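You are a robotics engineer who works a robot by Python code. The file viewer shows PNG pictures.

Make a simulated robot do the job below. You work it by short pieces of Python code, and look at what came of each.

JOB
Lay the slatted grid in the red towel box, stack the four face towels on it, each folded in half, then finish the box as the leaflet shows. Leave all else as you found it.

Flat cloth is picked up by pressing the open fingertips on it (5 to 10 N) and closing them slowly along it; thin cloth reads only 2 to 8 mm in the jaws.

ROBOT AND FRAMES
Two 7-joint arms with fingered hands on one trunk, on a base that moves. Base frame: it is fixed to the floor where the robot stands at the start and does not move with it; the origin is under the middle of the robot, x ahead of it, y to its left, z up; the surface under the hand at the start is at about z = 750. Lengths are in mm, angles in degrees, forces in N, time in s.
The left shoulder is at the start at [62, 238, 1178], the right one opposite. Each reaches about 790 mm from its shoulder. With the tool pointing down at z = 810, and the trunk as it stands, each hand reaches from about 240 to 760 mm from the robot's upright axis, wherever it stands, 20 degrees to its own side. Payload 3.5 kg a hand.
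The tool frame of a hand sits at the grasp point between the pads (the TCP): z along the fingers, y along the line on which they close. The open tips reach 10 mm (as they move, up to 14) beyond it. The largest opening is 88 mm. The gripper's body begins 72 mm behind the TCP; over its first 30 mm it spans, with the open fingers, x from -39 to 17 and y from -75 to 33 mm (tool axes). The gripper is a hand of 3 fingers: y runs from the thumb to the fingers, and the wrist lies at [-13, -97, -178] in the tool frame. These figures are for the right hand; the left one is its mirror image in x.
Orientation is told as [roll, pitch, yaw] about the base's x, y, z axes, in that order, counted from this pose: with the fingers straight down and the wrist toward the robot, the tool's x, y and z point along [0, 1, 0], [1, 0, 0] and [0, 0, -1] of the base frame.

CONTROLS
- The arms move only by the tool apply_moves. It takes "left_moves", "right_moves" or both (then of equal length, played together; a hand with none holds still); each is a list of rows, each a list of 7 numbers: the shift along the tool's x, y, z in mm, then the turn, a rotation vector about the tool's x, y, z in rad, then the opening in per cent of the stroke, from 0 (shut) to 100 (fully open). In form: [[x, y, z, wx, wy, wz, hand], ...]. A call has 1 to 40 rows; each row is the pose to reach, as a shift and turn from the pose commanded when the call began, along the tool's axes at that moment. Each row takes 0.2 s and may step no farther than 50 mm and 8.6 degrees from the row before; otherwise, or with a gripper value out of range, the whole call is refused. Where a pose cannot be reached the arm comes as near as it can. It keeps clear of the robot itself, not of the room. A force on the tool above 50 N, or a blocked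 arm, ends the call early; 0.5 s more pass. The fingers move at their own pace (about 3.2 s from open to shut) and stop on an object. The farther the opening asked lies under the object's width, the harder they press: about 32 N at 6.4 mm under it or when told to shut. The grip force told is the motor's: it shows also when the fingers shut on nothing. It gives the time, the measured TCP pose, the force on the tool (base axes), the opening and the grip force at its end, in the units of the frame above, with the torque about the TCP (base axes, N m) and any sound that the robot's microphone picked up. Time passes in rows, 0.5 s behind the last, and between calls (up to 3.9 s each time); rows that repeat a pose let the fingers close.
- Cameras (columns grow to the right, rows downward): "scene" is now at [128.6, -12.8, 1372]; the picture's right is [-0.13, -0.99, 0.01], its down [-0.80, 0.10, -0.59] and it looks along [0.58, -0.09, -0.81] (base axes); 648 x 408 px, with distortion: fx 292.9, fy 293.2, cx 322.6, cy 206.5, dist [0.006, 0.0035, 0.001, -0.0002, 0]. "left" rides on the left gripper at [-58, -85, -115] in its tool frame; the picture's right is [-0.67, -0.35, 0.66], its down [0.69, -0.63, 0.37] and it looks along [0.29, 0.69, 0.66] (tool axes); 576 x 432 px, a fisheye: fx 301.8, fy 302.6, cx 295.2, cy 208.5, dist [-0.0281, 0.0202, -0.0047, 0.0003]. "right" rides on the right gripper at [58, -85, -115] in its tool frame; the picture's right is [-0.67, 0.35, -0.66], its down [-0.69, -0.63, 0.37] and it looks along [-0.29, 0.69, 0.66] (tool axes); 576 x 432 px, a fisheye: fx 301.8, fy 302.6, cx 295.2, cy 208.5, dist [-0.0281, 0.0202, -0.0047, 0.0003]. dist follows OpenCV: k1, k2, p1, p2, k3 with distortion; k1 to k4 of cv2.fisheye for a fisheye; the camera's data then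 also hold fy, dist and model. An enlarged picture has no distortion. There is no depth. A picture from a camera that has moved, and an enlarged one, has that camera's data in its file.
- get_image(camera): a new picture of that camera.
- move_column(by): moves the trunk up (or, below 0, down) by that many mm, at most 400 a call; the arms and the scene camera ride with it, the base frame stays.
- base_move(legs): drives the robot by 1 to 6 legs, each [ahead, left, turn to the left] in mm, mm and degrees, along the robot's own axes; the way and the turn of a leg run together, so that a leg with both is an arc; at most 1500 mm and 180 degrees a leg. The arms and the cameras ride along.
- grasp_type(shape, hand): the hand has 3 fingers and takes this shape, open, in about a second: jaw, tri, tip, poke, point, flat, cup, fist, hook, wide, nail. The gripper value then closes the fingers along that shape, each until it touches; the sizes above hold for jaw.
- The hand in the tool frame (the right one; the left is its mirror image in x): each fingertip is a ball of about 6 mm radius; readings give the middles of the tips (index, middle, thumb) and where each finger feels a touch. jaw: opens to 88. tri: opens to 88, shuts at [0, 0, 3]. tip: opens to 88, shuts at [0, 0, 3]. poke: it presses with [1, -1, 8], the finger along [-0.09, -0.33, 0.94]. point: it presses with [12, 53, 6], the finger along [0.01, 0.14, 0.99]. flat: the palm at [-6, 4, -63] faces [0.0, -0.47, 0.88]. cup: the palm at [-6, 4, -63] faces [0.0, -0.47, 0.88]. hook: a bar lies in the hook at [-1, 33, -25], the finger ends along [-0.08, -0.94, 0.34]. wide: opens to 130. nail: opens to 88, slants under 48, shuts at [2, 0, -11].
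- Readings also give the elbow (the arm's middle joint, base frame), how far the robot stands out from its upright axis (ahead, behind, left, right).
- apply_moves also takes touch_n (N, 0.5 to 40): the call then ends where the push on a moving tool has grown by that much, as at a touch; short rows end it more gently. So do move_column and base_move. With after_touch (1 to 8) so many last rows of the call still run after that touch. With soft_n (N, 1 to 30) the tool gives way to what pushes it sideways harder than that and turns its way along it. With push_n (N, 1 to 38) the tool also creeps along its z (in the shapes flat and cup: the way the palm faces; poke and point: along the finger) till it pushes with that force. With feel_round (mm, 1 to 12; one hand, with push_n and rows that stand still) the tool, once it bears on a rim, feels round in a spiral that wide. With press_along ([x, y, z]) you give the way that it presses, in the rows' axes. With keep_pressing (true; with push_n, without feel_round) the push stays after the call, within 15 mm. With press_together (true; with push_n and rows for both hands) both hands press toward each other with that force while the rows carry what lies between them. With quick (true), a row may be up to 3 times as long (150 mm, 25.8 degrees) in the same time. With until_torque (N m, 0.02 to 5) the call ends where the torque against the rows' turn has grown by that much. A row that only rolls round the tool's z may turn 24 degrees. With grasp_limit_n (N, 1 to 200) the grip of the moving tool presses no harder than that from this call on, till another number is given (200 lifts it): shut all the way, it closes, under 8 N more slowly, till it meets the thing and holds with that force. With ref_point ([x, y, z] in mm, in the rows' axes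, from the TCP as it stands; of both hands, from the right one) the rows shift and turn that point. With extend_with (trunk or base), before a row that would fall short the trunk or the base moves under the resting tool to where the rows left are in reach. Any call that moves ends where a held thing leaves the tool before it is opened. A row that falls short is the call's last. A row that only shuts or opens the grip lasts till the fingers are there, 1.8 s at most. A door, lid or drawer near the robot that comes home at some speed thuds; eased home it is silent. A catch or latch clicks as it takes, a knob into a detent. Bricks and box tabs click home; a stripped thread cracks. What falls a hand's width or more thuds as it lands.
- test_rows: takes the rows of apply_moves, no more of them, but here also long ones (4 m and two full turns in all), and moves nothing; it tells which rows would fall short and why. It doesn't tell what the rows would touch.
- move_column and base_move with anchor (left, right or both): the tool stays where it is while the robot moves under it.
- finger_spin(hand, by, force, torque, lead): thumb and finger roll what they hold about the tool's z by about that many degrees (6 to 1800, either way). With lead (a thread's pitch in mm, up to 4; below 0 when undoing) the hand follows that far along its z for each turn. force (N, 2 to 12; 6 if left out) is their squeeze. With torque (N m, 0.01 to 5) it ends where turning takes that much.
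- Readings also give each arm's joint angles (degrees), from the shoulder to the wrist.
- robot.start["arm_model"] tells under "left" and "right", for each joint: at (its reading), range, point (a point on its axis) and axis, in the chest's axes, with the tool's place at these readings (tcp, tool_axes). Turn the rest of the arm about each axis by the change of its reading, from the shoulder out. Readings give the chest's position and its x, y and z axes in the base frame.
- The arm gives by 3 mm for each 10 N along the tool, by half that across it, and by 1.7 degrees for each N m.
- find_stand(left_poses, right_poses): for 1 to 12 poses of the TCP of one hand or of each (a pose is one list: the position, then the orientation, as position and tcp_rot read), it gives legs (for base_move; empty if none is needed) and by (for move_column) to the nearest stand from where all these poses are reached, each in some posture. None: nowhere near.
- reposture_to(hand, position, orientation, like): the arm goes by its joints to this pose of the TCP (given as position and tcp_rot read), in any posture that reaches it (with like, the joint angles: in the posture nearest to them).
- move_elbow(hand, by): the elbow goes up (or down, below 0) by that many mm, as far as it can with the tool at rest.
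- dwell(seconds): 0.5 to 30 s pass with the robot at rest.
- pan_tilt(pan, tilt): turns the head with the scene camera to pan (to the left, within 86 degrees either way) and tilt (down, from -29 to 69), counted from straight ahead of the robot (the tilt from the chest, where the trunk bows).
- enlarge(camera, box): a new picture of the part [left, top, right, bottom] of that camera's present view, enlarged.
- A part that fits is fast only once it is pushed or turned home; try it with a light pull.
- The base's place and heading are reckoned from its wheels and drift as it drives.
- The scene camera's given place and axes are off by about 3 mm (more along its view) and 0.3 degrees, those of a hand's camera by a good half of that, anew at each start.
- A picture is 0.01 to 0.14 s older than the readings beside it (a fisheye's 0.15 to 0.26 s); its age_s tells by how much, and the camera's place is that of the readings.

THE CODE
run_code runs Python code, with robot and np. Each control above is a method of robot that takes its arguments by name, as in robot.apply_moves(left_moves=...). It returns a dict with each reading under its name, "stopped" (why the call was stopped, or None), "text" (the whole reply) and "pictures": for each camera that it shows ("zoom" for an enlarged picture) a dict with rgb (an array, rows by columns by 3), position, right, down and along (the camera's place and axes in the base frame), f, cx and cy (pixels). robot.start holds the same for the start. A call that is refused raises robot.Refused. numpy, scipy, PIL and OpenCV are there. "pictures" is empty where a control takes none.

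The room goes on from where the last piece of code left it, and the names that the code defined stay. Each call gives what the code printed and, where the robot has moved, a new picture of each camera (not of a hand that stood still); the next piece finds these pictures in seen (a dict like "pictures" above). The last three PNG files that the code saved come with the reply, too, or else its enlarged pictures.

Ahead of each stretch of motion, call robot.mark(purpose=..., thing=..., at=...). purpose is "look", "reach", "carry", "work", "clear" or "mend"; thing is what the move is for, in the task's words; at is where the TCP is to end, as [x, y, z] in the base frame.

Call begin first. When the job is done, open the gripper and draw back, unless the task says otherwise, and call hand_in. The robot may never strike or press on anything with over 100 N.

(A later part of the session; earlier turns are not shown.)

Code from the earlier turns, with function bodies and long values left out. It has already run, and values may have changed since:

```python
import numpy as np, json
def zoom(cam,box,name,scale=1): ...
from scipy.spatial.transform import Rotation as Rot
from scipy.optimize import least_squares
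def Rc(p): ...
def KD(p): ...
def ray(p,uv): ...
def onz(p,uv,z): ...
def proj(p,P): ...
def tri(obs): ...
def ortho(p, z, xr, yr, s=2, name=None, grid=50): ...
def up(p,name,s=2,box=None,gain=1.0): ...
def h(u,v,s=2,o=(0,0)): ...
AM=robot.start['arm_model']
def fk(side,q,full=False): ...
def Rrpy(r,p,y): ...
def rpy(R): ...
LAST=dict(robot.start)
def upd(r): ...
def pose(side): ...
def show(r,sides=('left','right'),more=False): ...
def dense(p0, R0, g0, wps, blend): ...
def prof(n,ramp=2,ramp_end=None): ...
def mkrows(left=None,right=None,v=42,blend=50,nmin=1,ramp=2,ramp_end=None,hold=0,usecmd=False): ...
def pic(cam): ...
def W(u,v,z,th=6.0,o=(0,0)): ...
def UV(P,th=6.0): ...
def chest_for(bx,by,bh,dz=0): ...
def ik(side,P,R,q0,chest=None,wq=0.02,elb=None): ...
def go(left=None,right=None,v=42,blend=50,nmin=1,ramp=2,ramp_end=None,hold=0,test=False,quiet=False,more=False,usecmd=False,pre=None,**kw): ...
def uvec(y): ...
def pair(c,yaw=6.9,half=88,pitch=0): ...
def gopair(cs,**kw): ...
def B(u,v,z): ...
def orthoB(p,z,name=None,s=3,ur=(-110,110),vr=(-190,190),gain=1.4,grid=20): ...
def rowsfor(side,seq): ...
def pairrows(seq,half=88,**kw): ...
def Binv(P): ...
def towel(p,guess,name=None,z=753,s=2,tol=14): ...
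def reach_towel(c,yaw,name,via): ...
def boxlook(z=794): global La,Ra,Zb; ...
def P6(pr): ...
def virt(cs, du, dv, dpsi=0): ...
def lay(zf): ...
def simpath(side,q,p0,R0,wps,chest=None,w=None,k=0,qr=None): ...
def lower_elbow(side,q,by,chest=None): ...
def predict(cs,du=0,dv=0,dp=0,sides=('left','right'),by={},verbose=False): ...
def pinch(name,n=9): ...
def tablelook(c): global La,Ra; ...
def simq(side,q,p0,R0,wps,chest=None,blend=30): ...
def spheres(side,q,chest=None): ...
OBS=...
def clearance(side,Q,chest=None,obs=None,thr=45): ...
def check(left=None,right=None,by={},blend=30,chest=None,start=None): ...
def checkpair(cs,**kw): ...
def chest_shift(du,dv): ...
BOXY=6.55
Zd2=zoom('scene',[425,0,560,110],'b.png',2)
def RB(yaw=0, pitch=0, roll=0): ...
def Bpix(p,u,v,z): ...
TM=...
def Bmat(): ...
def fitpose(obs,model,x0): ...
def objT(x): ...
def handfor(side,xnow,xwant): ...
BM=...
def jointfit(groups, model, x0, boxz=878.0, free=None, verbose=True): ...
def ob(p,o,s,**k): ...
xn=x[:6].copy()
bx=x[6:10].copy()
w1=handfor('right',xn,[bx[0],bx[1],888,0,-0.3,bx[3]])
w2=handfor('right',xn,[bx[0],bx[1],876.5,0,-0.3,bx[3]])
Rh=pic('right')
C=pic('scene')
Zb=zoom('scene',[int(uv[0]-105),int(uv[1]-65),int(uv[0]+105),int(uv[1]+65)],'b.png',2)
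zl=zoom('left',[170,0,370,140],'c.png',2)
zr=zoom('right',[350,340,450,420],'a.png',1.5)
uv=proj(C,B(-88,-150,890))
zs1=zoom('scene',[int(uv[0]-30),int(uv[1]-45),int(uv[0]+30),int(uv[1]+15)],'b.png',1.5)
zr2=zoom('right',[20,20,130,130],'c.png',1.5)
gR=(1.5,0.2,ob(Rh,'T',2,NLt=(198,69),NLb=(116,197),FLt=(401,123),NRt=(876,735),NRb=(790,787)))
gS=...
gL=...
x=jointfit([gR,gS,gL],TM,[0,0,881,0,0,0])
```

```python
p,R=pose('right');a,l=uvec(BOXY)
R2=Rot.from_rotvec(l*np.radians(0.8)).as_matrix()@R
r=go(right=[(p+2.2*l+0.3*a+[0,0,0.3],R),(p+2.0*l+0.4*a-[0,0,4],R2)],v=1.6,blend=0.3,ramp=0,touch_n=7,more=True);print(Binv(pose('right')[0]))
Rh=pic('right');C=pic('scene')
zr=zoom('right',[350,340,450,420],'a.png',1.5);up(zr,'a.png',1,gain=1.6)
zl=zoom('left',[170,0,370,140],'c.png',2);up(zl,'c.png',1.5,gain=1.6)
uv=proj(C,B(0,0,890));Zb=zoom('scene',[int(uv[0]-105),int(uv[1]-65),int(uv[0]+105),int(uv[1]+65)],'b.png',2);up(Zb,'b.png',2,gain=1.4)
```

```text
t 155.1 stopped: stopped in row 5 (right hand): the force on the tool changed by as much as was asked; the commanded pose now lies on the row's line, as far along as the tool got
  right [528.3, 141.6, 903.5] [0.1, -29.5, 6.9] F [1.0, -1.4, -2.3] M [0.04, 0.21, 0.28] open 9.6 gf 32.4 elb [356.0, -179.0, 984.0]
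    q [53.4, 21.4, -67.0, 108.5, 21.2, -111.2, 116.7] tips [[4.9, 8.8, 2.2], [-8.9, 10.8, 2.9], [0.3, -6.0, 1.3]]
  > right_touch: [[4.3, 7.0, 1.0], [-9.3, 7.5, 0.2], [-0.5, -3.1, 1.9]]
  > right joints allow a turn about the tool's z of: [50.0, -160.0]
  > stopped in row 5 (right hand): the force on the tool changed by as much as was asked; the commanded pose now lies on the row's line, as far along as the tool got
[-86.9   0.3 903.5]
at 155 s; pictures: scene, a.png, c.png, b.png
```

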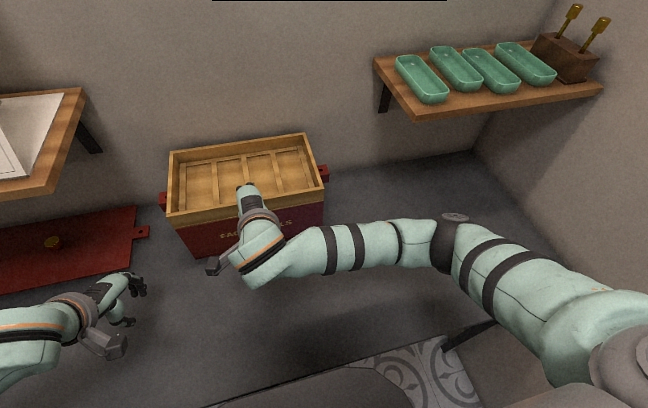

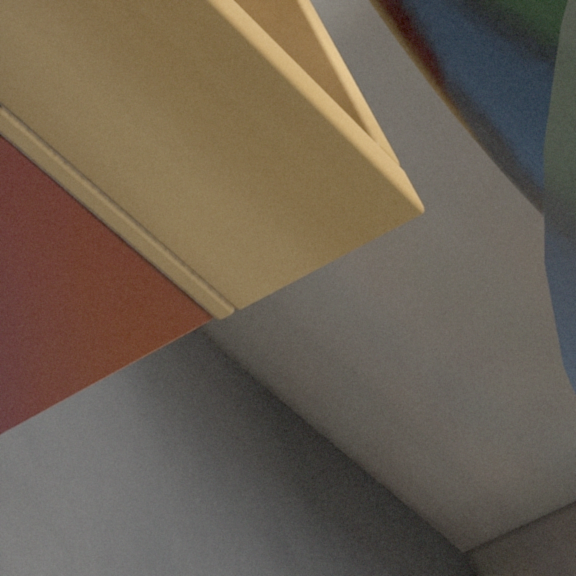

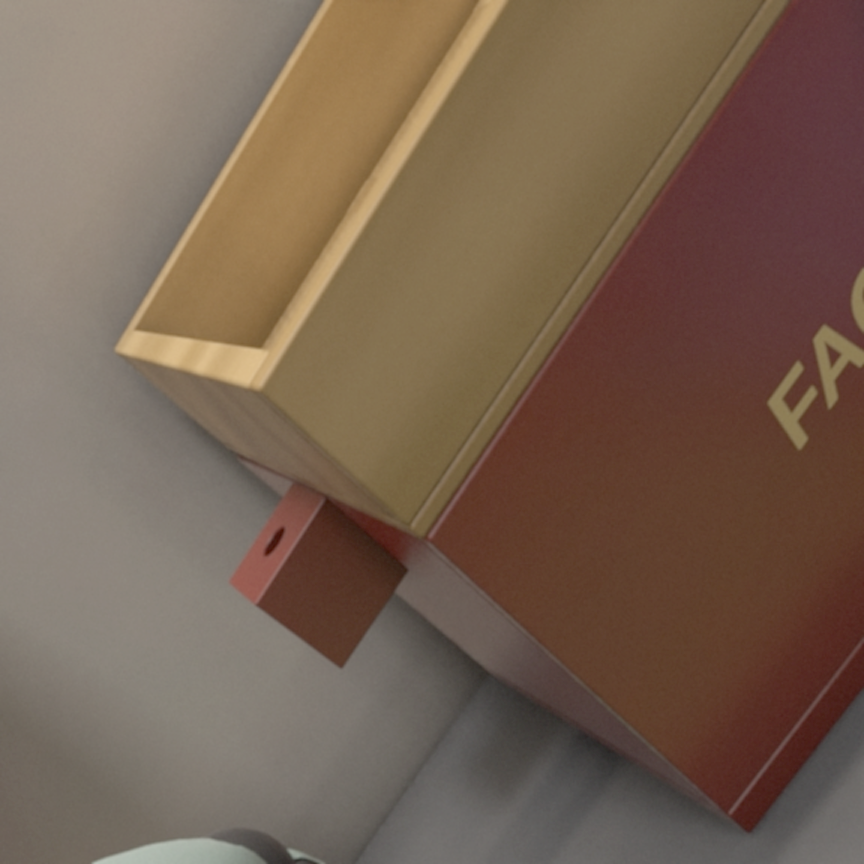

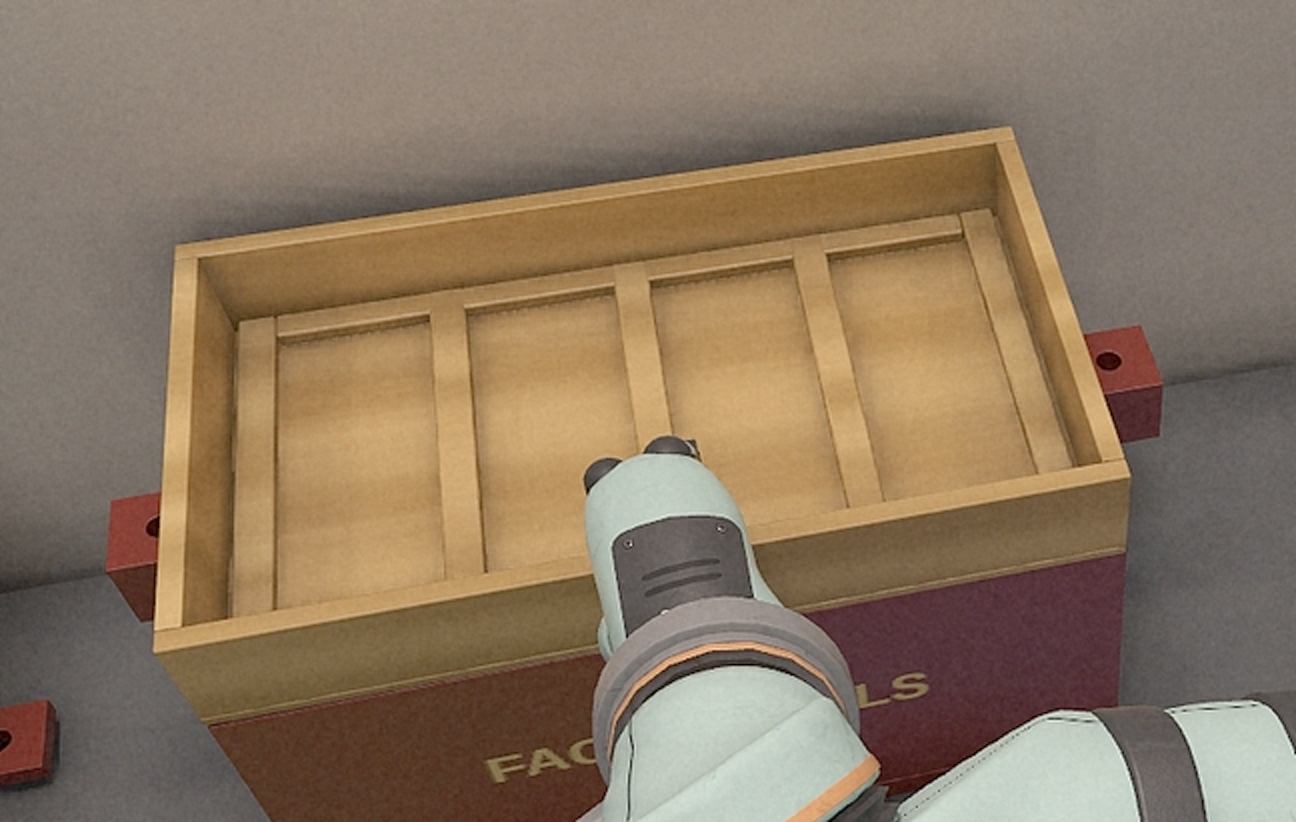

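```python
Zp=zoom('scene',[490,0,625,105],'b.png',2)
Zall=zoom('scene',[370,0,620,135],'c.png',1)
orthoB(Zall,1098,'c.png',s=3,ur=(-110,110),vr=(-700,-280),gain=1.2)
print(Binv(Zall['position']),Binv(Zd2['position']))
```

```text
[-456.8  -33.5 1372.6] [-455.5 -155.2 1372.4]
at 155 s; pictures: b.png, c.png
```

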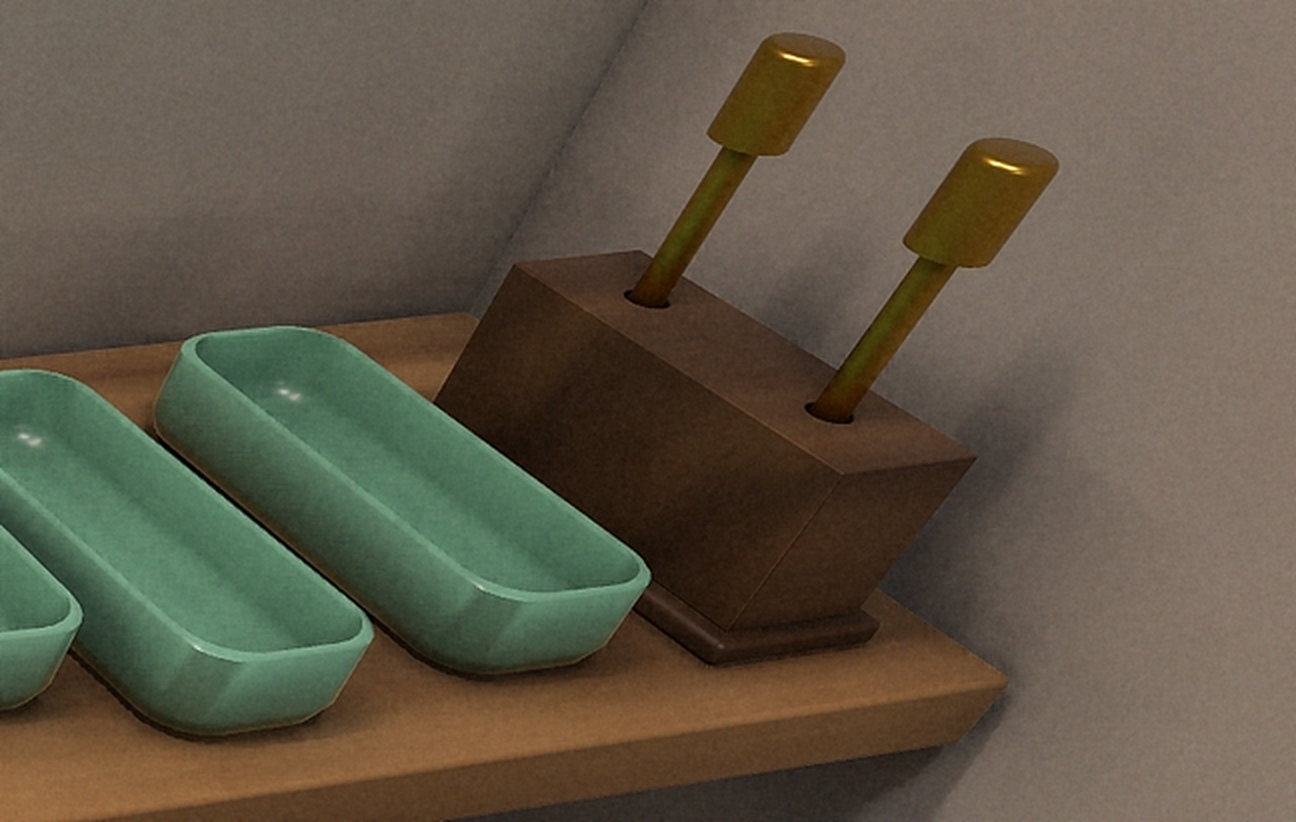

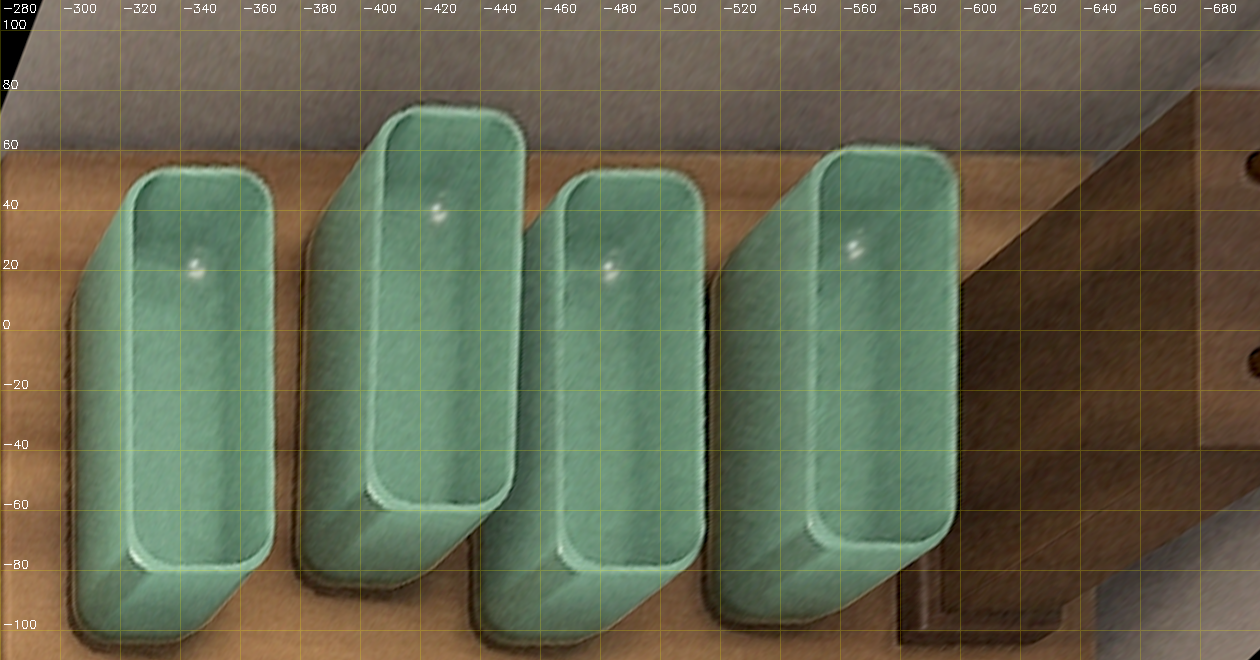

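```python
for nm,a_,b_ in(('near top',(1033,186),(1012,153)),('far top',(853,76),(801,47)),('near hole',(889,441),(830,413)),('far hole',(732,326),(647,299)),('block NL',(887,505),(843,474)),('block NR',(1027,488),(977,457)),('block FL',(608,292),(514,265)),('shelf FR',(1080,707),(1008,680))):
    X=tri([(Zd2,h(*a_)),(Zp,h(*b_))]);print(nm,Binv(X[0]),X[1])
OBS['block']=((-72,-662,1077),(40,-612,1135));OBS['pins']=((-52,-648,1135),(22,-626,1200))
OBS['boxtray']=((-88,-150,750),(88,150,919))
DISH={1:(-9,-348.3,0),2:(11.5,-430.6,-2.2),3:(-9.5,-492.2,-0.2),4:(-1.5,-576.3,-0.9)}
def dishgrip(u,v,yw,zrim,wall,yaw,roll=25,depth=8.5):
    R=RB(yw+yaw,0,-roll*np.sign(yaw));a,l=uvec(BOXY+yw)
    return B(u,v,zrim-depth)+wall*23.4*l-R[:,2]*1.5-R[:,1]*1.5,R
def up_(w,dz,du=0,dv=0): a,l=uvec(BOXY);return (w[0]+[0,0,dz]+du*a+dv*l,w[1])
p,R=pose('right');q=np.array(LAST['right_joint angles'])
prev=(p,R)
for k,(d,pk,wall,yaw) in enumerate(((4,-100.5,1,-90),(2,-33.5,1,90),(3,33.5,1,90),(1,100.5,-1,90))):
    g=dishgrip(*DISH[d],1098.5,wall,yaw);t=dishgrip(0,pk,0,903,wall,yaw)
    if k==0: way=[(B(-105,-20,945),RB(0,-30)),(B(-130,-200,1140),RB(-45,-10,12)),up_(g,45),g]
    elif k==1: way=[up_(prev,50),(B(-50,-200,1150),RB(0,-15,0)),up_(g,45),g]
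    else: way=[up_(prev,50),(B(-40,-170,1135),g[1]),up_(g,45),g]
    print('dish',d)
    Q=simq('right',q,*prev,way);print('  to',Q[-1],clearance('right',Q[3:],thr=30));print('    lim',np.minimum(Q-np.array(AM['right']['range'])[:,0],np.array(AM['right']['range'])[:,1]-Q).min(0))
    Q=simq('right',Q[-1],*g,[up_(g,40),(B(-10,-190,1135),t[1]),up_(t,50),t]);q=Q[-1];print('  carry',q,clearance('right',Q,thr=30));print('    lim',np.minimum(Q-np.array(AM['right']['range'])[:,0],np.array(AM['right']['range'])[:,1]-Q).min(0))
    prev=t
```

```text
near top [ -47.  -646.3 1176.4] [0.3, 0.3]
far top [  14.2 -646.8 1176. ] [0.4, 0.4]
near hole [ -47.1 -647.5 1120.6] [0.4, 0.4]
far hole [  13.1 -647.  1120.4] [0.3, 0.3]
block NL [ -72.6 -627.1 1120.6] [0.3, 0.3]
block NR [ -71.9 -667.  1120.1] [0.2, 0.2]
block FL [  38.7 -628.3 1119.3] [0.2, 0.2]
shelf FR [ -95.4 -698.8 1073.5] [0.2, 0.2]
dish 4
  to [  54.5   39.4   17.8   79.9   37.6 -131.1  119.1] {'block': (27, 'knuckle', 70)}
    lim [107.8   4.3  79.9  13.6 122.2 -20.3  52.9]
  carry [  54.3  -14.   -11.6   64.2    9.  -136.1  168.5] {'block': (27, 'knuckle', 0), 'boxtray': (19, 'knuckle', 66)}
    lim [ 97.8   6.9 126.9  49.8 126.   -2.7   3.5]
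dish 2
  to [  66.9   35.6   32.6   60.3  117.1 -161.7  -26.5] {}
    lim [100.    7.5 114.4  26.4  42.2   1.8   3.5]
  carry [  48.4   -9.3    4.6   77.3   56.2 -102.1  -48.1] {'boxtray': (22, 'knuckle', 56)}
    lim [100.5  13.6 114.4  53.9  38.1   2.2 123.9]
dish 3
  to [  67.7   43.2   35.4   51.   129.2 -174.5  -23.8] {'pins': (30, 'wrist', 60)}
    lim [ 99.6  13.6 111.6  47.2  25.4 -10.5 123.9]
  carry [ 52.9 -14.5   2.3  68.9  47.9 -93.3 -48.1] {'pins': (30, 'wrist', 0), 'boxtray': (22, 'knuckle', 67)}
    lim [100.    8.1 111.6  47.6  27.6 -10.5 123.9]
dish 1
  to [  61.4   33.8   28.    72.8  134.6 -170.4   -9.4] {}
    lim [105.    8.1 119.   47.5  25.9  -6.4 123.9]
  carry [ 55.  -18.5   6.   65.6  42.6 -91.3 -50.4] {'boxtray': (22, 'knuckle', 59)}
    lim [101.1   4.  115.8  54.   26.9  -6.4 121.6]
at 155 s; pictures: none, as the robot has not moved
```

```python
RG=np.array(AM['right']['range'])
def margin(Q): m=np.minimum(Q-RG[:,0],RG[:,1]-Q).min(0);return '%d@j%d'%(m.min(),m.argmin()+1)
OBS['block']=((-70,-671,1074),(43,-629,1121));OBS['pins']=((-52,-658,1121),(26,-640,1177));OBS['Rwall']=((-900,-900,0),(110,-692,2000));OBS['Rshelf']=((-93,-700,1056),(110,-295,1076))
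def elb(q,chest=None): return Binv(spheres('right',q,chest)[0][0]).round()
def trial(by,roll,seq,chest=None,verbose=True):
    q=lower_elbow('right',LAST['right_joint angles'],by) if by else np.array(LAST['right_joint angles']);prev=pose('right');py=0
    print('by',by,'roll',roll,q)
    for k,(d,pk,wall,yaw) in enumerate(seq):
        g=dishgrip(*DISH[d],1098,wall,yaw,roll);t=dishgrip(0,pk,0,903,wall,yaw,roll)
        if k==0: way=[(B(-105,-20,945),RB(0,-30)),(B(-110,-220,1140),RB(yaw/2,-15,-yaw/7)),up_(g,40),g]
        elif yaw!=py: way=[up_(prev,50),(B(-50,-200,1140),RB(0,-25,0)),up_(g,40),g]
        else: way=[up_(prev,50),(B(-10,-200,1130),g[1]),up_(g,40),g]
        if k and yaw!=py:
            Q=simq('right',q,*prev,way[:2],chest);Q=np.vstack([Q,simq('right',Q[-1],*way[1],way[2:],chest)])
        else: Q=simq('right',q,*prev,way,chest)
        Q2=simq('right',Q[-1],*g,[up_(g,35),(B(-10,-200,1128),t[1]),up_(t,50),t],chest);q=Q2[-1]
        print('  d',d,margin(Q),elb(Q[-1],chest),clearance('right',Q[4:],chest,thr=15),'|',margin(Q2),elb(q,chest),clearance('right',Q2,chest,thr=15))
        prev=t;py=yaw
seq1=((4,-100.5,1,-90),(2,-33.5,1,90),(3,33.5,1,90),(1,100.5,-1,90))
seq2=((2,-33.5,1,90),(3,33.5,1,90),(1,100.5,-1,90))
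for by,roll in((0,35),(80,25),(80,35),(150,30)): trial(by,roll,seq1)
```

```text
by 0 roll 35 [  53.4   21.4  -67.   108.5   21.2 -111.2  116.7]
  d 4 -14@j6 [-317. -415. 1031.] {} | 0@j7 [-332. -151.  964.] {'boxtray': (12, 'knuckle', 64)}
  d 2 0@j7 [-316. -447. 1083.] {} | 33@j2 [-318. -261.  955.] {}
  d 3 33@j2 [-329. -467. 1099.] {} | 27@j2 [-303. -221.  971.] {}
  d 1 27@j2 [-325. -447. 1064.] {} | 25@j2 [-300. -207.  977.] {}
by 80 roll 25 [  71.2   26.2  -84.4  108.8   37.  -115.4  138.9]
  d 4 -64@j6 [-303. -419. 1060.] {} | -64@j6 [-244. -219. 1062.] {}
  d 2 -83@j6 [-307. -454. 1127.] {} | -108@j6 [-299. -250.  975.] {}
  d 3 -108@j6 [-323. -474. 1149.] {} | -113@j6 [-290. -203.  990.] {}
  d 1 -113@j6 [-317. -458. 1105.] {} | -115@j6 [-288. -188.  996.] {}
by 80 roll 35 [  71.2   26.2  -84.4  108.8   37.  -115.4  138.9]
  d 4 -37@j6 [-356. -480. 1078.] {} | -27@j7 [-290. -201.  990.] {'boxtray': (12, 'knuckle', 64)}
  d 2 -27@j7 [-350. -492. 1135.] {} | 32@j5 [-281. -322. 1012.] {}
  d 3 23@j5 [-364. -504. 1144.] {} | 23@j5 [-264. -270. 1022.] {}
  d 1 32@j5 [-364. -501. 1130.] {} | 32@j5 [-261. -253. 1026.] {}
by 150 roll 30 [  86.4   25.7  -99.3  108.8   47.4 -113.6  154.7]
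  d 4 -4@j7 [-382. -511. 1235.] {} | -48@j7 [-221. -221. 1139.] {}
  d 2 -46@j7 [-356. -498. 1223.] {} | 8@j5 [-233. -335. 1142.] {}
  d 3 0@j5 [-368. -505. 1223.] {} | 0@j5 [-221. -276. 1142.] {}
  d 1 10@j5 [-372. -506. 1231.] {} | 10@j5 [-220. -256. 1143.] {}
at 155 s; pictures: none, as the robot has not moved
```

```python
def dishgrip(u,v,yw,zrim,wall,yaw=90,roll=25,depth=8,pitch=None,along=0):
    pitch=(4 if wall>0 else -3) if pitch is None else pitch
    R=RB(yw+yaw,0,-roll*np.sign(yaw))@Rot.from_euler('x',-pitch,degrees=True).as_matrix();a,l=uvec(BOXY+yw)
    return B(u,v,zrim-depth)+wall*23.4*l+along*a-R[:,2]*1.5-R[:,1]*1.5,R
print(dishgrip(0,0,0,900,1,90,0,pitch=10)[1].round(2),RB(90,10).round(2))
_sp=spheres
def spheres(side,q,chest=None):
    S=_sp(side,q,chest);cp,ch=chest if chest else (np.array(LAST['chest position']),np.array(LAST['chest axes']).T)
    P,R=fk(side,q);return S+[(ch@(P+R@np.array([0,-33,-45]))+cp,14,'thumb')]
seqA=((1,100.5,-1,90),(3,33.5,-1,90),(4,-100.5,1,90),(2,-33.5,-1,90))
for by,roll in((0,22),(0,28),(60,22),(60,28),(110,22)): trial(by,roll,seqA)
```

```text
[[-1.  -0.1 -0. ]
 [-0.1  1.   0.2]
 [ 0.   0.2 -1. ]] [[-1.  -0.1  0. ]
 [-0.1  1.  -0.2]
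 [ 0.  -0.2 -1. ]]
by 0 roll 22 [  53.4   21.4  -67.   108.5   21.2 -111.2  116.7]
  d 1 7@j4 [-335. -485. 1166.] {} | 24@j5 [-240. -233. 1067.] {'boxtray': (7, 'thumb', 58)}
  d 3 17@j5 [-309. -463. 1201.] {} | 17@j5 [-249. -293. 1056.] {'boxtray': (7, 'thumb', 67)}
  d 4 -2274@j4 [-548.   63. 1207.] {} | -8071@j6 [-313. -260.  960.] {'boxtray': (-24, 'wrist', 11), 'Rwall': (-56, 'wrist', 22), 'table': (-20, 'knuckle', 29), 'Rshelf': (11, 'fore', 30)}
  d 2 -8015@j6 [-282. -428. 1138.] {} | -8016@j6 [-305. -249.  968.] {'boxtray': (7, 'thumb', 56)}
by 0 roll 28 [  53.4   21.4  -67.   108.5   21.2 -111.2  116.7]
  d 1 7@j4 [-351. -497. 1158.] {} | 28@j5 [-245. -244. 1057.] {'boxtray': (5, 'thumb', 58)}
  d 3 18@j5 [-336. -487. 1182.] {} | 19@j5 [-255. -302. 1047.] {'boxtray': (5, 'thumb', 67)}
  d 4 -69@j6 [-318. -471. 1206.] {'Rwall': (-31, 'wrist', 67), 'pins': (7, 'flange', 67)} | -134@j5 [-304.  -40. 1127.] {'Rwall': (-11, 'wrist', 0), 'pins': (12, 'flange', 0), 'boxtray': (1, 'thumb', 65)}
  d 2 -134@j5 [-225. -300. 1236.] {} | -134@j5 [-327.  -20. 1123.] {'boxtray': (5, 'thumb', 56)}
by 60 roll 22 [  66.8   25.6  -80.1  108.8   33.5 -115.1  133.9]
  d 1 7@j4 [-349. -493. 1224.] {} | 13@j5 [-222. -240. 1129.] {'boxtray': (7, 'thumb', 58)}
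  d 3 0@j5 [-316. -467. 1221.] {} | 0@j5 [-227. -303. 1131.] {'boxtray': (7, 'thumb', 67)}
  d 4 -5339@j3 [-627. -387. 1459.] {'Rwall': (5, 'wrist', 63)} | -5382@j1 [-317.  -77. 1035.] {'Rwall': (-56, 'wrist', 4), 'table': (-50, 'wrist', 8), 'boxtray': (3, 'thumb', 65)}
  d 2 -3828@j1 [-253. -382. 1138.] {} | -3843@j1 [-326. -154.  968.] {'boxtray': (7, 'thumb', 56)}
by 60 roll 28 [  66.8   25.6  -80.1  108.8   33.5 -115.1  133.9]
  d 1 7@j4 [-366. -504. 1224.] {} | 16@j5 [-222. -250. 1128.] {'boxtray': (5, 'thumb', 58)}
  d 3 1@j5 [-347. -492. 1217.] {} | 2@j5 [-229. -312. 1129.] {'boxtray': (5, 'thumb', 67)}
  d 4 -2384@j4 [-489. -518. 1317.] {'Rwall': (-56, 'wrist', 67)} | -3835@j5 [-337. -107.  986.] {'Rwall': (-28, 'flange', 0), 'boxtray': (1, 'thumb', 65)}
  d 2 -3749@j5 [-224. -313. 1175.] {} | -3755@j5 [-346. -113.  973.] {'boxtray': (5, 'thumb', 56)}
by 110 roll 22 [  77.7   26.5  -90.8  108.8   41.8 -115.2  146. ]
  d 1 4@j5 [-352. -488. 1256.] {} | 4@j5 [-217. -226. 1176.] {'boxtray': (7, 'thumb', 58)}
  d 3 -12@j5 [-317. -466. 1235.] {} | -12@j5 [-219. -287. 1185.] {'boxtray': (7, 'thumb', 67)}
  d 4 -86@j5 [-293. -447. 1175.] {'Rshelf': (-13, 'thumb', 67), 'Rwall': (-38, 'flange', 65), 'pins': (-14, 'wrist', 67), 'block': (4, 'flange', 67)} | -3944@j1 [-263. -307. 1215.] {'Rwall': (-37, 'wrist', 3), 'pins': (4, 'flange', 1), 'block': (7, 'flange', 1), 'Rshelf': (3, 'thumb', 1), 'table': (-11, 'flange', 11), 'boxtray': (3, 'thumb', 65)}
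  d 2 -3744@j1 [-306. -404. 1242.] {} | -3748@j1 [-261. -252. 1243.] {'boxtray': (7, 'thumb', 56)}
at 155 s; pictures: none, as the robot has not moved
```

```python
def dishgrip(u,v,yw,zrim,wall,roll=24,along=0,depth=8.5,pitch=None):
    pitch=(5 if wall>0 else -3) if pitch is None else pitch
    R=RB(yw+90,0,-roll)@Rot.from_euler('x',pitch,degrees=True).as_matrix();a,l=uvec(BOXY+yw)
    return B(u,v,zrim-depth)+wall*23.4*l+along*a-R[:,2]*1.5-R[:,1]*1.5,R
def trial(seq,chest=None,q=None):
    q=np.array(LAST['right_joint angles']) if q is None else q;prev=pose('right')
    for k,(d,pk,wall,roll,along) in enumerate(seq):
        g=dishgrip(*DISH[d],1098,wall,roll,along);t=dishgrip(0,pk,0,903,wall,roll,along)
        if k==0: way=[(B(-105,-20,945),RB(0,-30)),(B(-70,-180,1120),RB(45,-15,-8)),up_(g,40),g]
        else: way=[up_(prev,50),(B(-10,-200,1130),g[1]),up_(g,35),g]
        Q=simq('right',q,*prev,way,chest)
        Q2=simq('right',Q[-1],*g,[up_(g,32),(B(-10,-200,1125),t[1]),up_(t,50),t],chest);q=Q2[-1]
        print('  d',d,margin(Q),Q[-1],elb(Q[-1],chest),clearance('right',Q[4:],chest,thr=20),'|',margin(Q2),elb(q,chest),clearance('right',Q2,chest,thr=20))
        prev=t
for r4,al in((36,-20),(40,-25)):
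    trial(((1,100.5,-1,24,0),(3,33.5,-1,26,0),(4,-100.5,1,r4,al),(2,-33.5,-1,24,0)));print()
```

```text
d 1 13@j4 [ 62.   70.  -28.5  69.7 143.2 -98.8 -56.4] [-341. -489. 1162.] {} | 19@j5 [-245. -250. 1057.] {'boxtray': (2, 'thumb', 57)}
  d 3 11@j5 [  76.9   65.9  -30.6   23.1  150.5 -125.2  -75.3] [-306. -460. 1202.] {'Rwall': (13, 'wrist', 68)} | 11@j5 [-258. -310. 1045.] {'Rwall': (13, 'wrist', 0), 'boxtray': (2, 'thumb', 66)}
  d 4 19@j5 [  57.6   76.6  -21.7   47.7  144.  -103.4  -83.3] [-371. -510. 1175.] {'Rwall': (3, 'wrist', 67)} | 19@j5 [-294. -387. 1037.] {'Rwall': (3, 'wrist', 0), 'boxtray': (1, 'thumb', 64)}
  d 2 15@j5 [  70.9   66.9  -31.6   43.3  147.3 -111.6  -66.2] [-316. -470. 1182.] {} | 15@j5 [-272. -357. 1048.] {'Rshelf': (17, 'fore', 49), 'boxtray': (2, 'thumb', 55)}

  d 1 13@j4 [ 62.   70.  -28.5  69.7 143.2 -98.8 -56.4] [-341. -489. 1162.] {} | 19@j5 [-245. -250. 1057.] {'boxtray': (2, 'thumb', 57)}
  d 3 11@j5 [  76.9   65.9  -30.6   23.1  150.5 -125.2  -75.3] [-306. -460. 1202.] {'Rwall': (13, 'wrist', 68)} | 11@j5 [-258. -310. 1045.] {'Rwall': (13, 'wrist', 0), 'boxtray': (2, 'thumb', 66)}
  d 4 19@j5 [ 50.2  78.8 -17.1  54.2 144.2 -97.  -86.7] [-392. -521. 1167.] {'Rwall': (3, 'wrist', 67)} | 19@j5 [-303. -392. 1028.] {'Rwall': (3, 'wrist', 0), 'boxtray': (-1, 'thumb', 64)}
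  d 2 15@j5 [  71.    67.   -31.9   43.3  147.6 -111.4  -66.3] [-317. -471. 1182.] {} | 15@j5 [-272. -358. 1049.] {'Rshelf': (17, 'fore', 49), 'boxtray': (2, 'thumb', 55)}
at 155 s; pictures: none, as the robot has not moved
```

```python
del OBS['boxtray']
trial(((2,-100.5,1,24,0),(3,-33.5,1,27,0),(4,33.5,1,36,-20),(1,100.5,-1,24,0)))
p,R=pose('right')
robot.mark(purpose='clear',thing='wooden tray',at=list(B(-94,0,940)))
r=go(right=[(B(-89,0,918),R,34),(B(-96,0,944),R,34)],pre={'right':[10,22,34]},v=22,blend=8,ramp=1,ramp_end=0)
g=dishgrip(*DISH[2],1098,1,24,0)
way=[(B(-70,-170,1115),RB(48,-14,-9),28),up_(g,44,-5,40)+(22,),up_(g,28)+(22,)]
check(right=way);go(right=way,test=True)
robot.mark(purpose='reach',thing='first green dish',at=list(g[0]))
r=go(right=way,v=40,ramp=1,more=True);print(r['stands out'])
Ra=pic('right');up(Ra,'a.png',2,gain=1.3)
orthoB(Ra,1098,'b.png',ur=(-100,110),vr=(-620,-300),s=3.5,gain=1.1)
C=pic('scene');uv=proj(C,B(0,0,890));Zb=zoom('scene',[int(uv[0]-105),int(uv[1]-65),int(uv[0]+105),int(uv[1]+65)],'c.png',2);up(Zb,'c.png',2,gain=1.4)
```

```text
d 2 13@j4 [  67.5   69.   -32.5   63.1  135.8 -100.1  -56. ] [-328. -480. 1176.] {} | 26@j5 [-269. -361. 1058.] {}
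  d 3 21@j5 [  62.6   73.9  -28.3   59.   141.4 -103.5  -65.9] [-353. -499. 1177.] {} | 21@j5 [-254. -316. 1056.] {}
  d 4 19@j5 [  57.5   76.4  -21.1   47.7  143.6 -103.7  -83.1] [-371. -510. 1174.] {'Rwall': (3, 'wrist', 65)} | 19@j5 [-254. -279. 1042.] {'Rwall': (3, 'wrist', 0)}
  d 1 19@j5 [ 62.1  70.1 -28.8  69.7 143.3 -98.6 -56.6] [-341. -490. 1163.] {} | 19@j5 [-244. -250. 1058.] {}
t 157.5 stopped: None
  right [519.1, 140.6, 943.6] [0.0, -29.4, 7.0] F [0.1, 0.6, -2.9] M [-0.02, -0.23, -0.09] open 30.4 gf 0.1 elb [357.0, -174.0, 986.0]
  > right joints allow a turn about the tool's z of: [50.0, -100.0]
right n 58 q end [  72.    69.5  -34.3   60.8  138.1 -103.4  -54. ] limit margin 16.0 j 4 {}
16 rows: every row is in reach
right fingertips at the last pose, as now bent (base frame): [[669.0, -234.0, 1111.0], [681.0, -233.0, 1117.0], [675.0, -277.0, 1116.0]]
t 161.1 stopped: None
  right [672.7, -255.3, 1117.2] [-24.2, 4.1, 92.2] F [-0.9, 1.5, -2.8] M [-0.02, -0.07, 0.08] open 21.6 gf 0.0 elb [345.0, -365.0, 1190.0]
    q [71.2, 70.1, -33.5, 62.4, 138.1, -102.9, -53.3] tips [[4.7, 16.8, 3.1], [-8.3, 15.5, 3.0], [0.4, -15.8, 2.0]]
  > right joints allow a turn about the tool's z of: [170.0, -180.0]
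[620.0, 260.0, 570.0, 540.0]
at 161 s; pictures: scene, right, a.png, b.png, c.png
```

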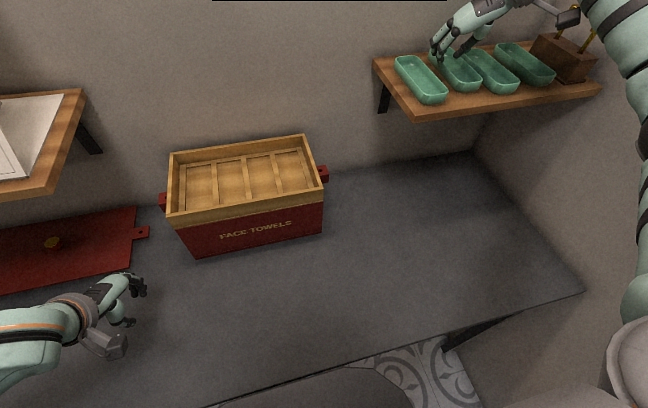

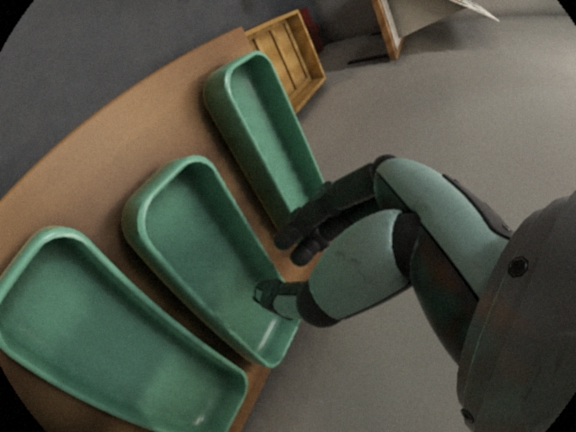

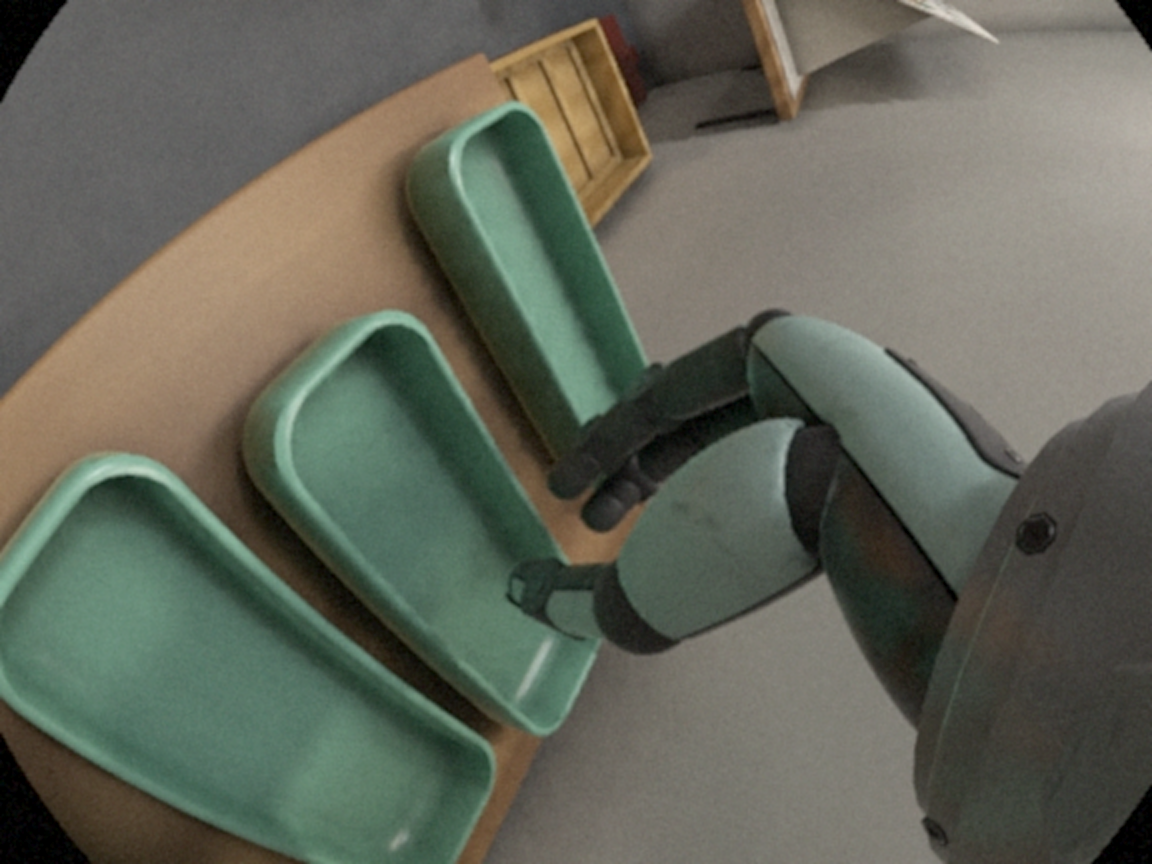

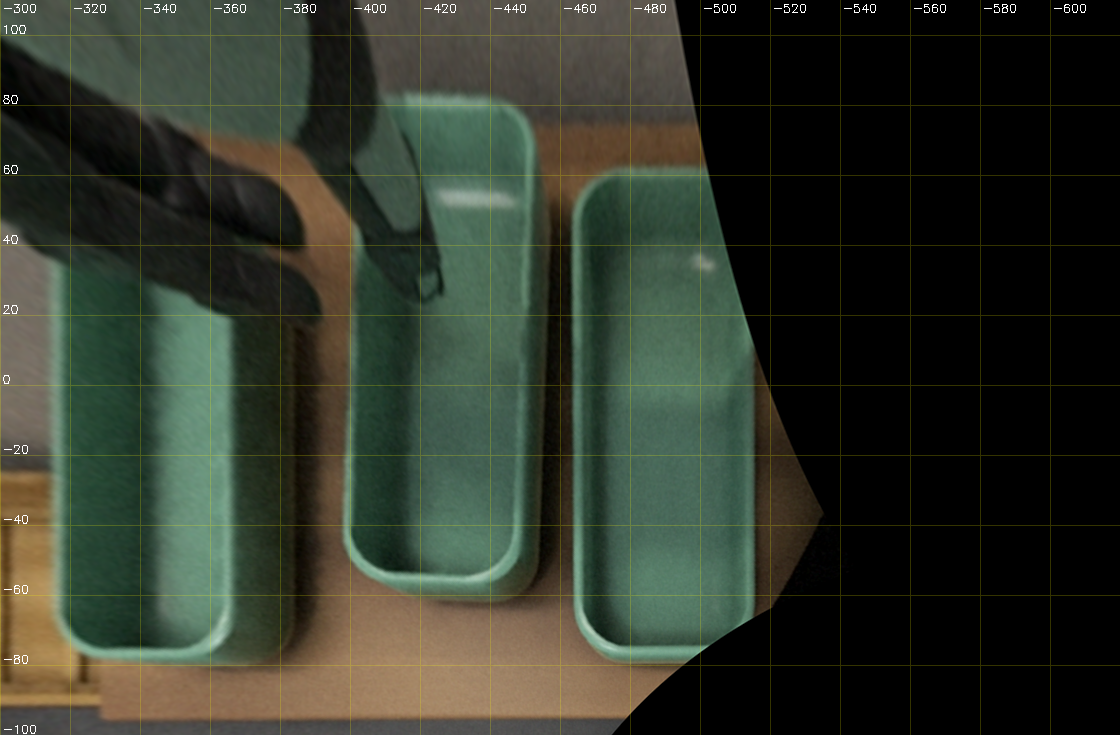

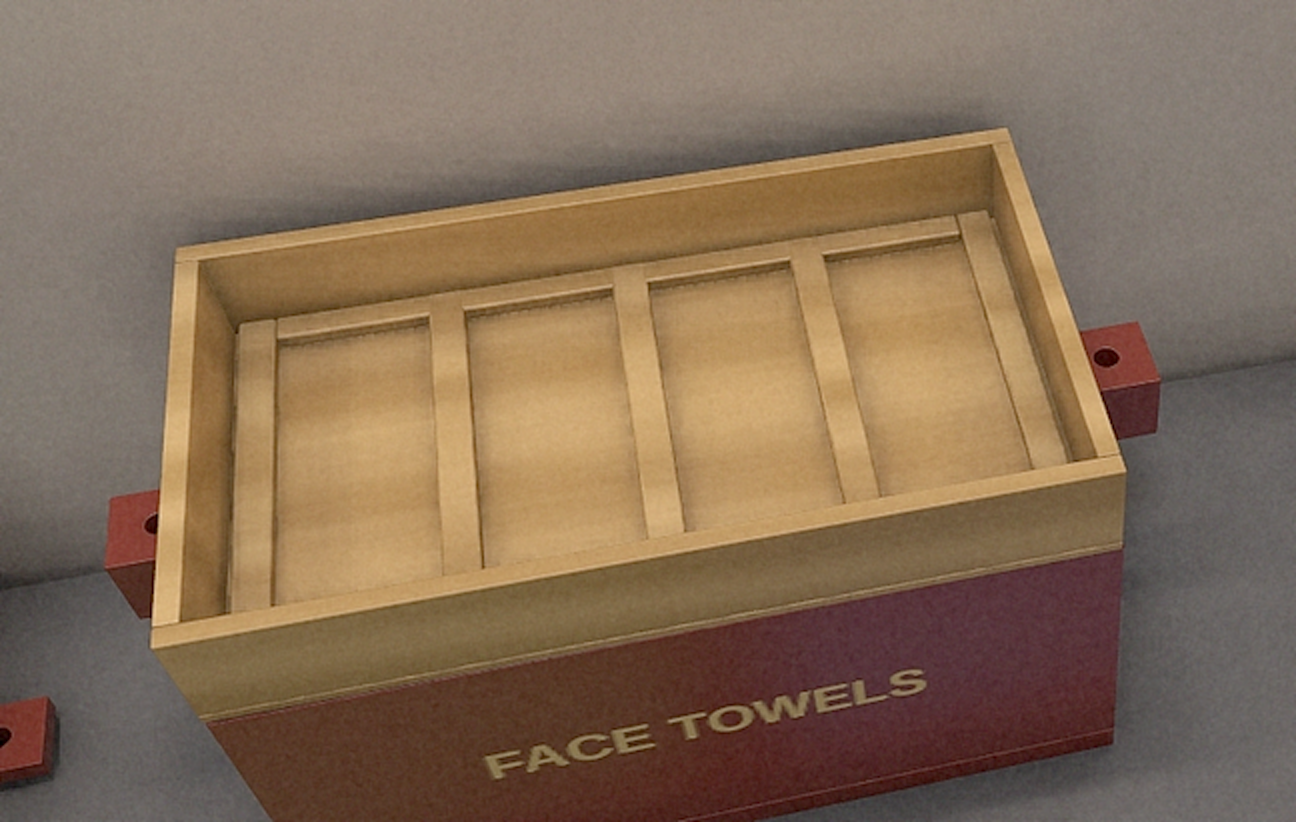

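```python
def rez(p,u,v,z0,z1): return Binv(onz(p,Bpix(p,u,v,z0),z1))
print(Binv(Ra['position']))
for z in(1100,1103,1106):
    pts=np.array([rez(Ra,*q,1098,z) for q in((-55.3,-424),(81.5,-428),(0,-401.3),(0,-449.7))]);print(z,pts[:,:2].round(1).tolist(),'L',pts[1,0]-pts[0,0],'W',pts[2,1]-pts[3,1])
zl=zoom('left',[170,0,370,140],'c.png',2);up(zl,'c.png',1.5,gain=1.6)
pts=np.array([rez(Ra,*q,1098,1103) for q in((-55.3,-424),(81.5,-428),(0,-401.3),(0,-449.7))])
uc=(pts[0,0]+pts[1,0])/2;vc=(pts[2,1]+pts[3,1])/2-(uc-pts[2,0])*np.tan(np.radians(2.0));print(uc,vc)
g=dishgrip(uc,vc,-2.0,1103,1,24,0);print(Binv(g[0]),Binv(pose('right')[0]))
r=go(right=[up_(g,16)+(22,),up_(g,-12)+(22,)],v=5,blend=4,ramp=0,touch_n=5,more=True);print(Binv(pose('right')[0]))
Rb=pic('right');up(Rb,'a.png',2,gain=1.3)
```

```text
[ -93.8 -482.3 1204. ]
1100 [[-56.0, -425.1], [78.2, -429.0], [-1.8, -402.8], [-1.8, -450.3]] L 134.21886792452847 W 47.48679245283023
1103 [[-57.1, -426.8], [73.2, -430.6], [-4.4, -405.1], [-4.4, -451.2]] L 130.34716981132078 W 46.11698113207552
1106 [[-58.2, -428.4], [68.3, -432.1], [-7.1, -407.4], [-7.1, -452.2]] L 126.47547169811331 W 44.74716981132076
8.056257930156356 -428.6166357705513
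[   8.2 -406.6 1096. ] [  11.3 -410.4 1117.2]
t 162.9 stopped: stopped in row 7 (right hand): the force on the tool changed by as much as was asked; the commanded pose now lies on the row's line, as far along as the tool got
  right [670.1, -252.2, 1093.8] [-24.0, 4.6, 92.7] F [0.8, -0.2, -2.4] M [0.01, 0.07, 0.18] open 21.6 gf 0.1 elb [340.0, -370.0, 1178.0]
    q [67.4, 70.1, -32.7, 65.4, 136.3, -99.9, -54.7] tips [[4.7, 16.8, 3.1], [-8.3, 15.5, 3.0], [0.4, -15.8, 2.0]]
  > right_touch: [[8.6, 16.8, 9.9], -, -]
  > right joints allow a turn about the tool's z of: [170.0, -180.0]
  > stopped in row 7 (right hand): the force on the tool changed by as much as was asked; the commanded pose now lies on the row's line, as far along as the tool got
[   9.  -407.1 1093.8]
at 163 s; pictures: scene, right, c.png, a.png
```

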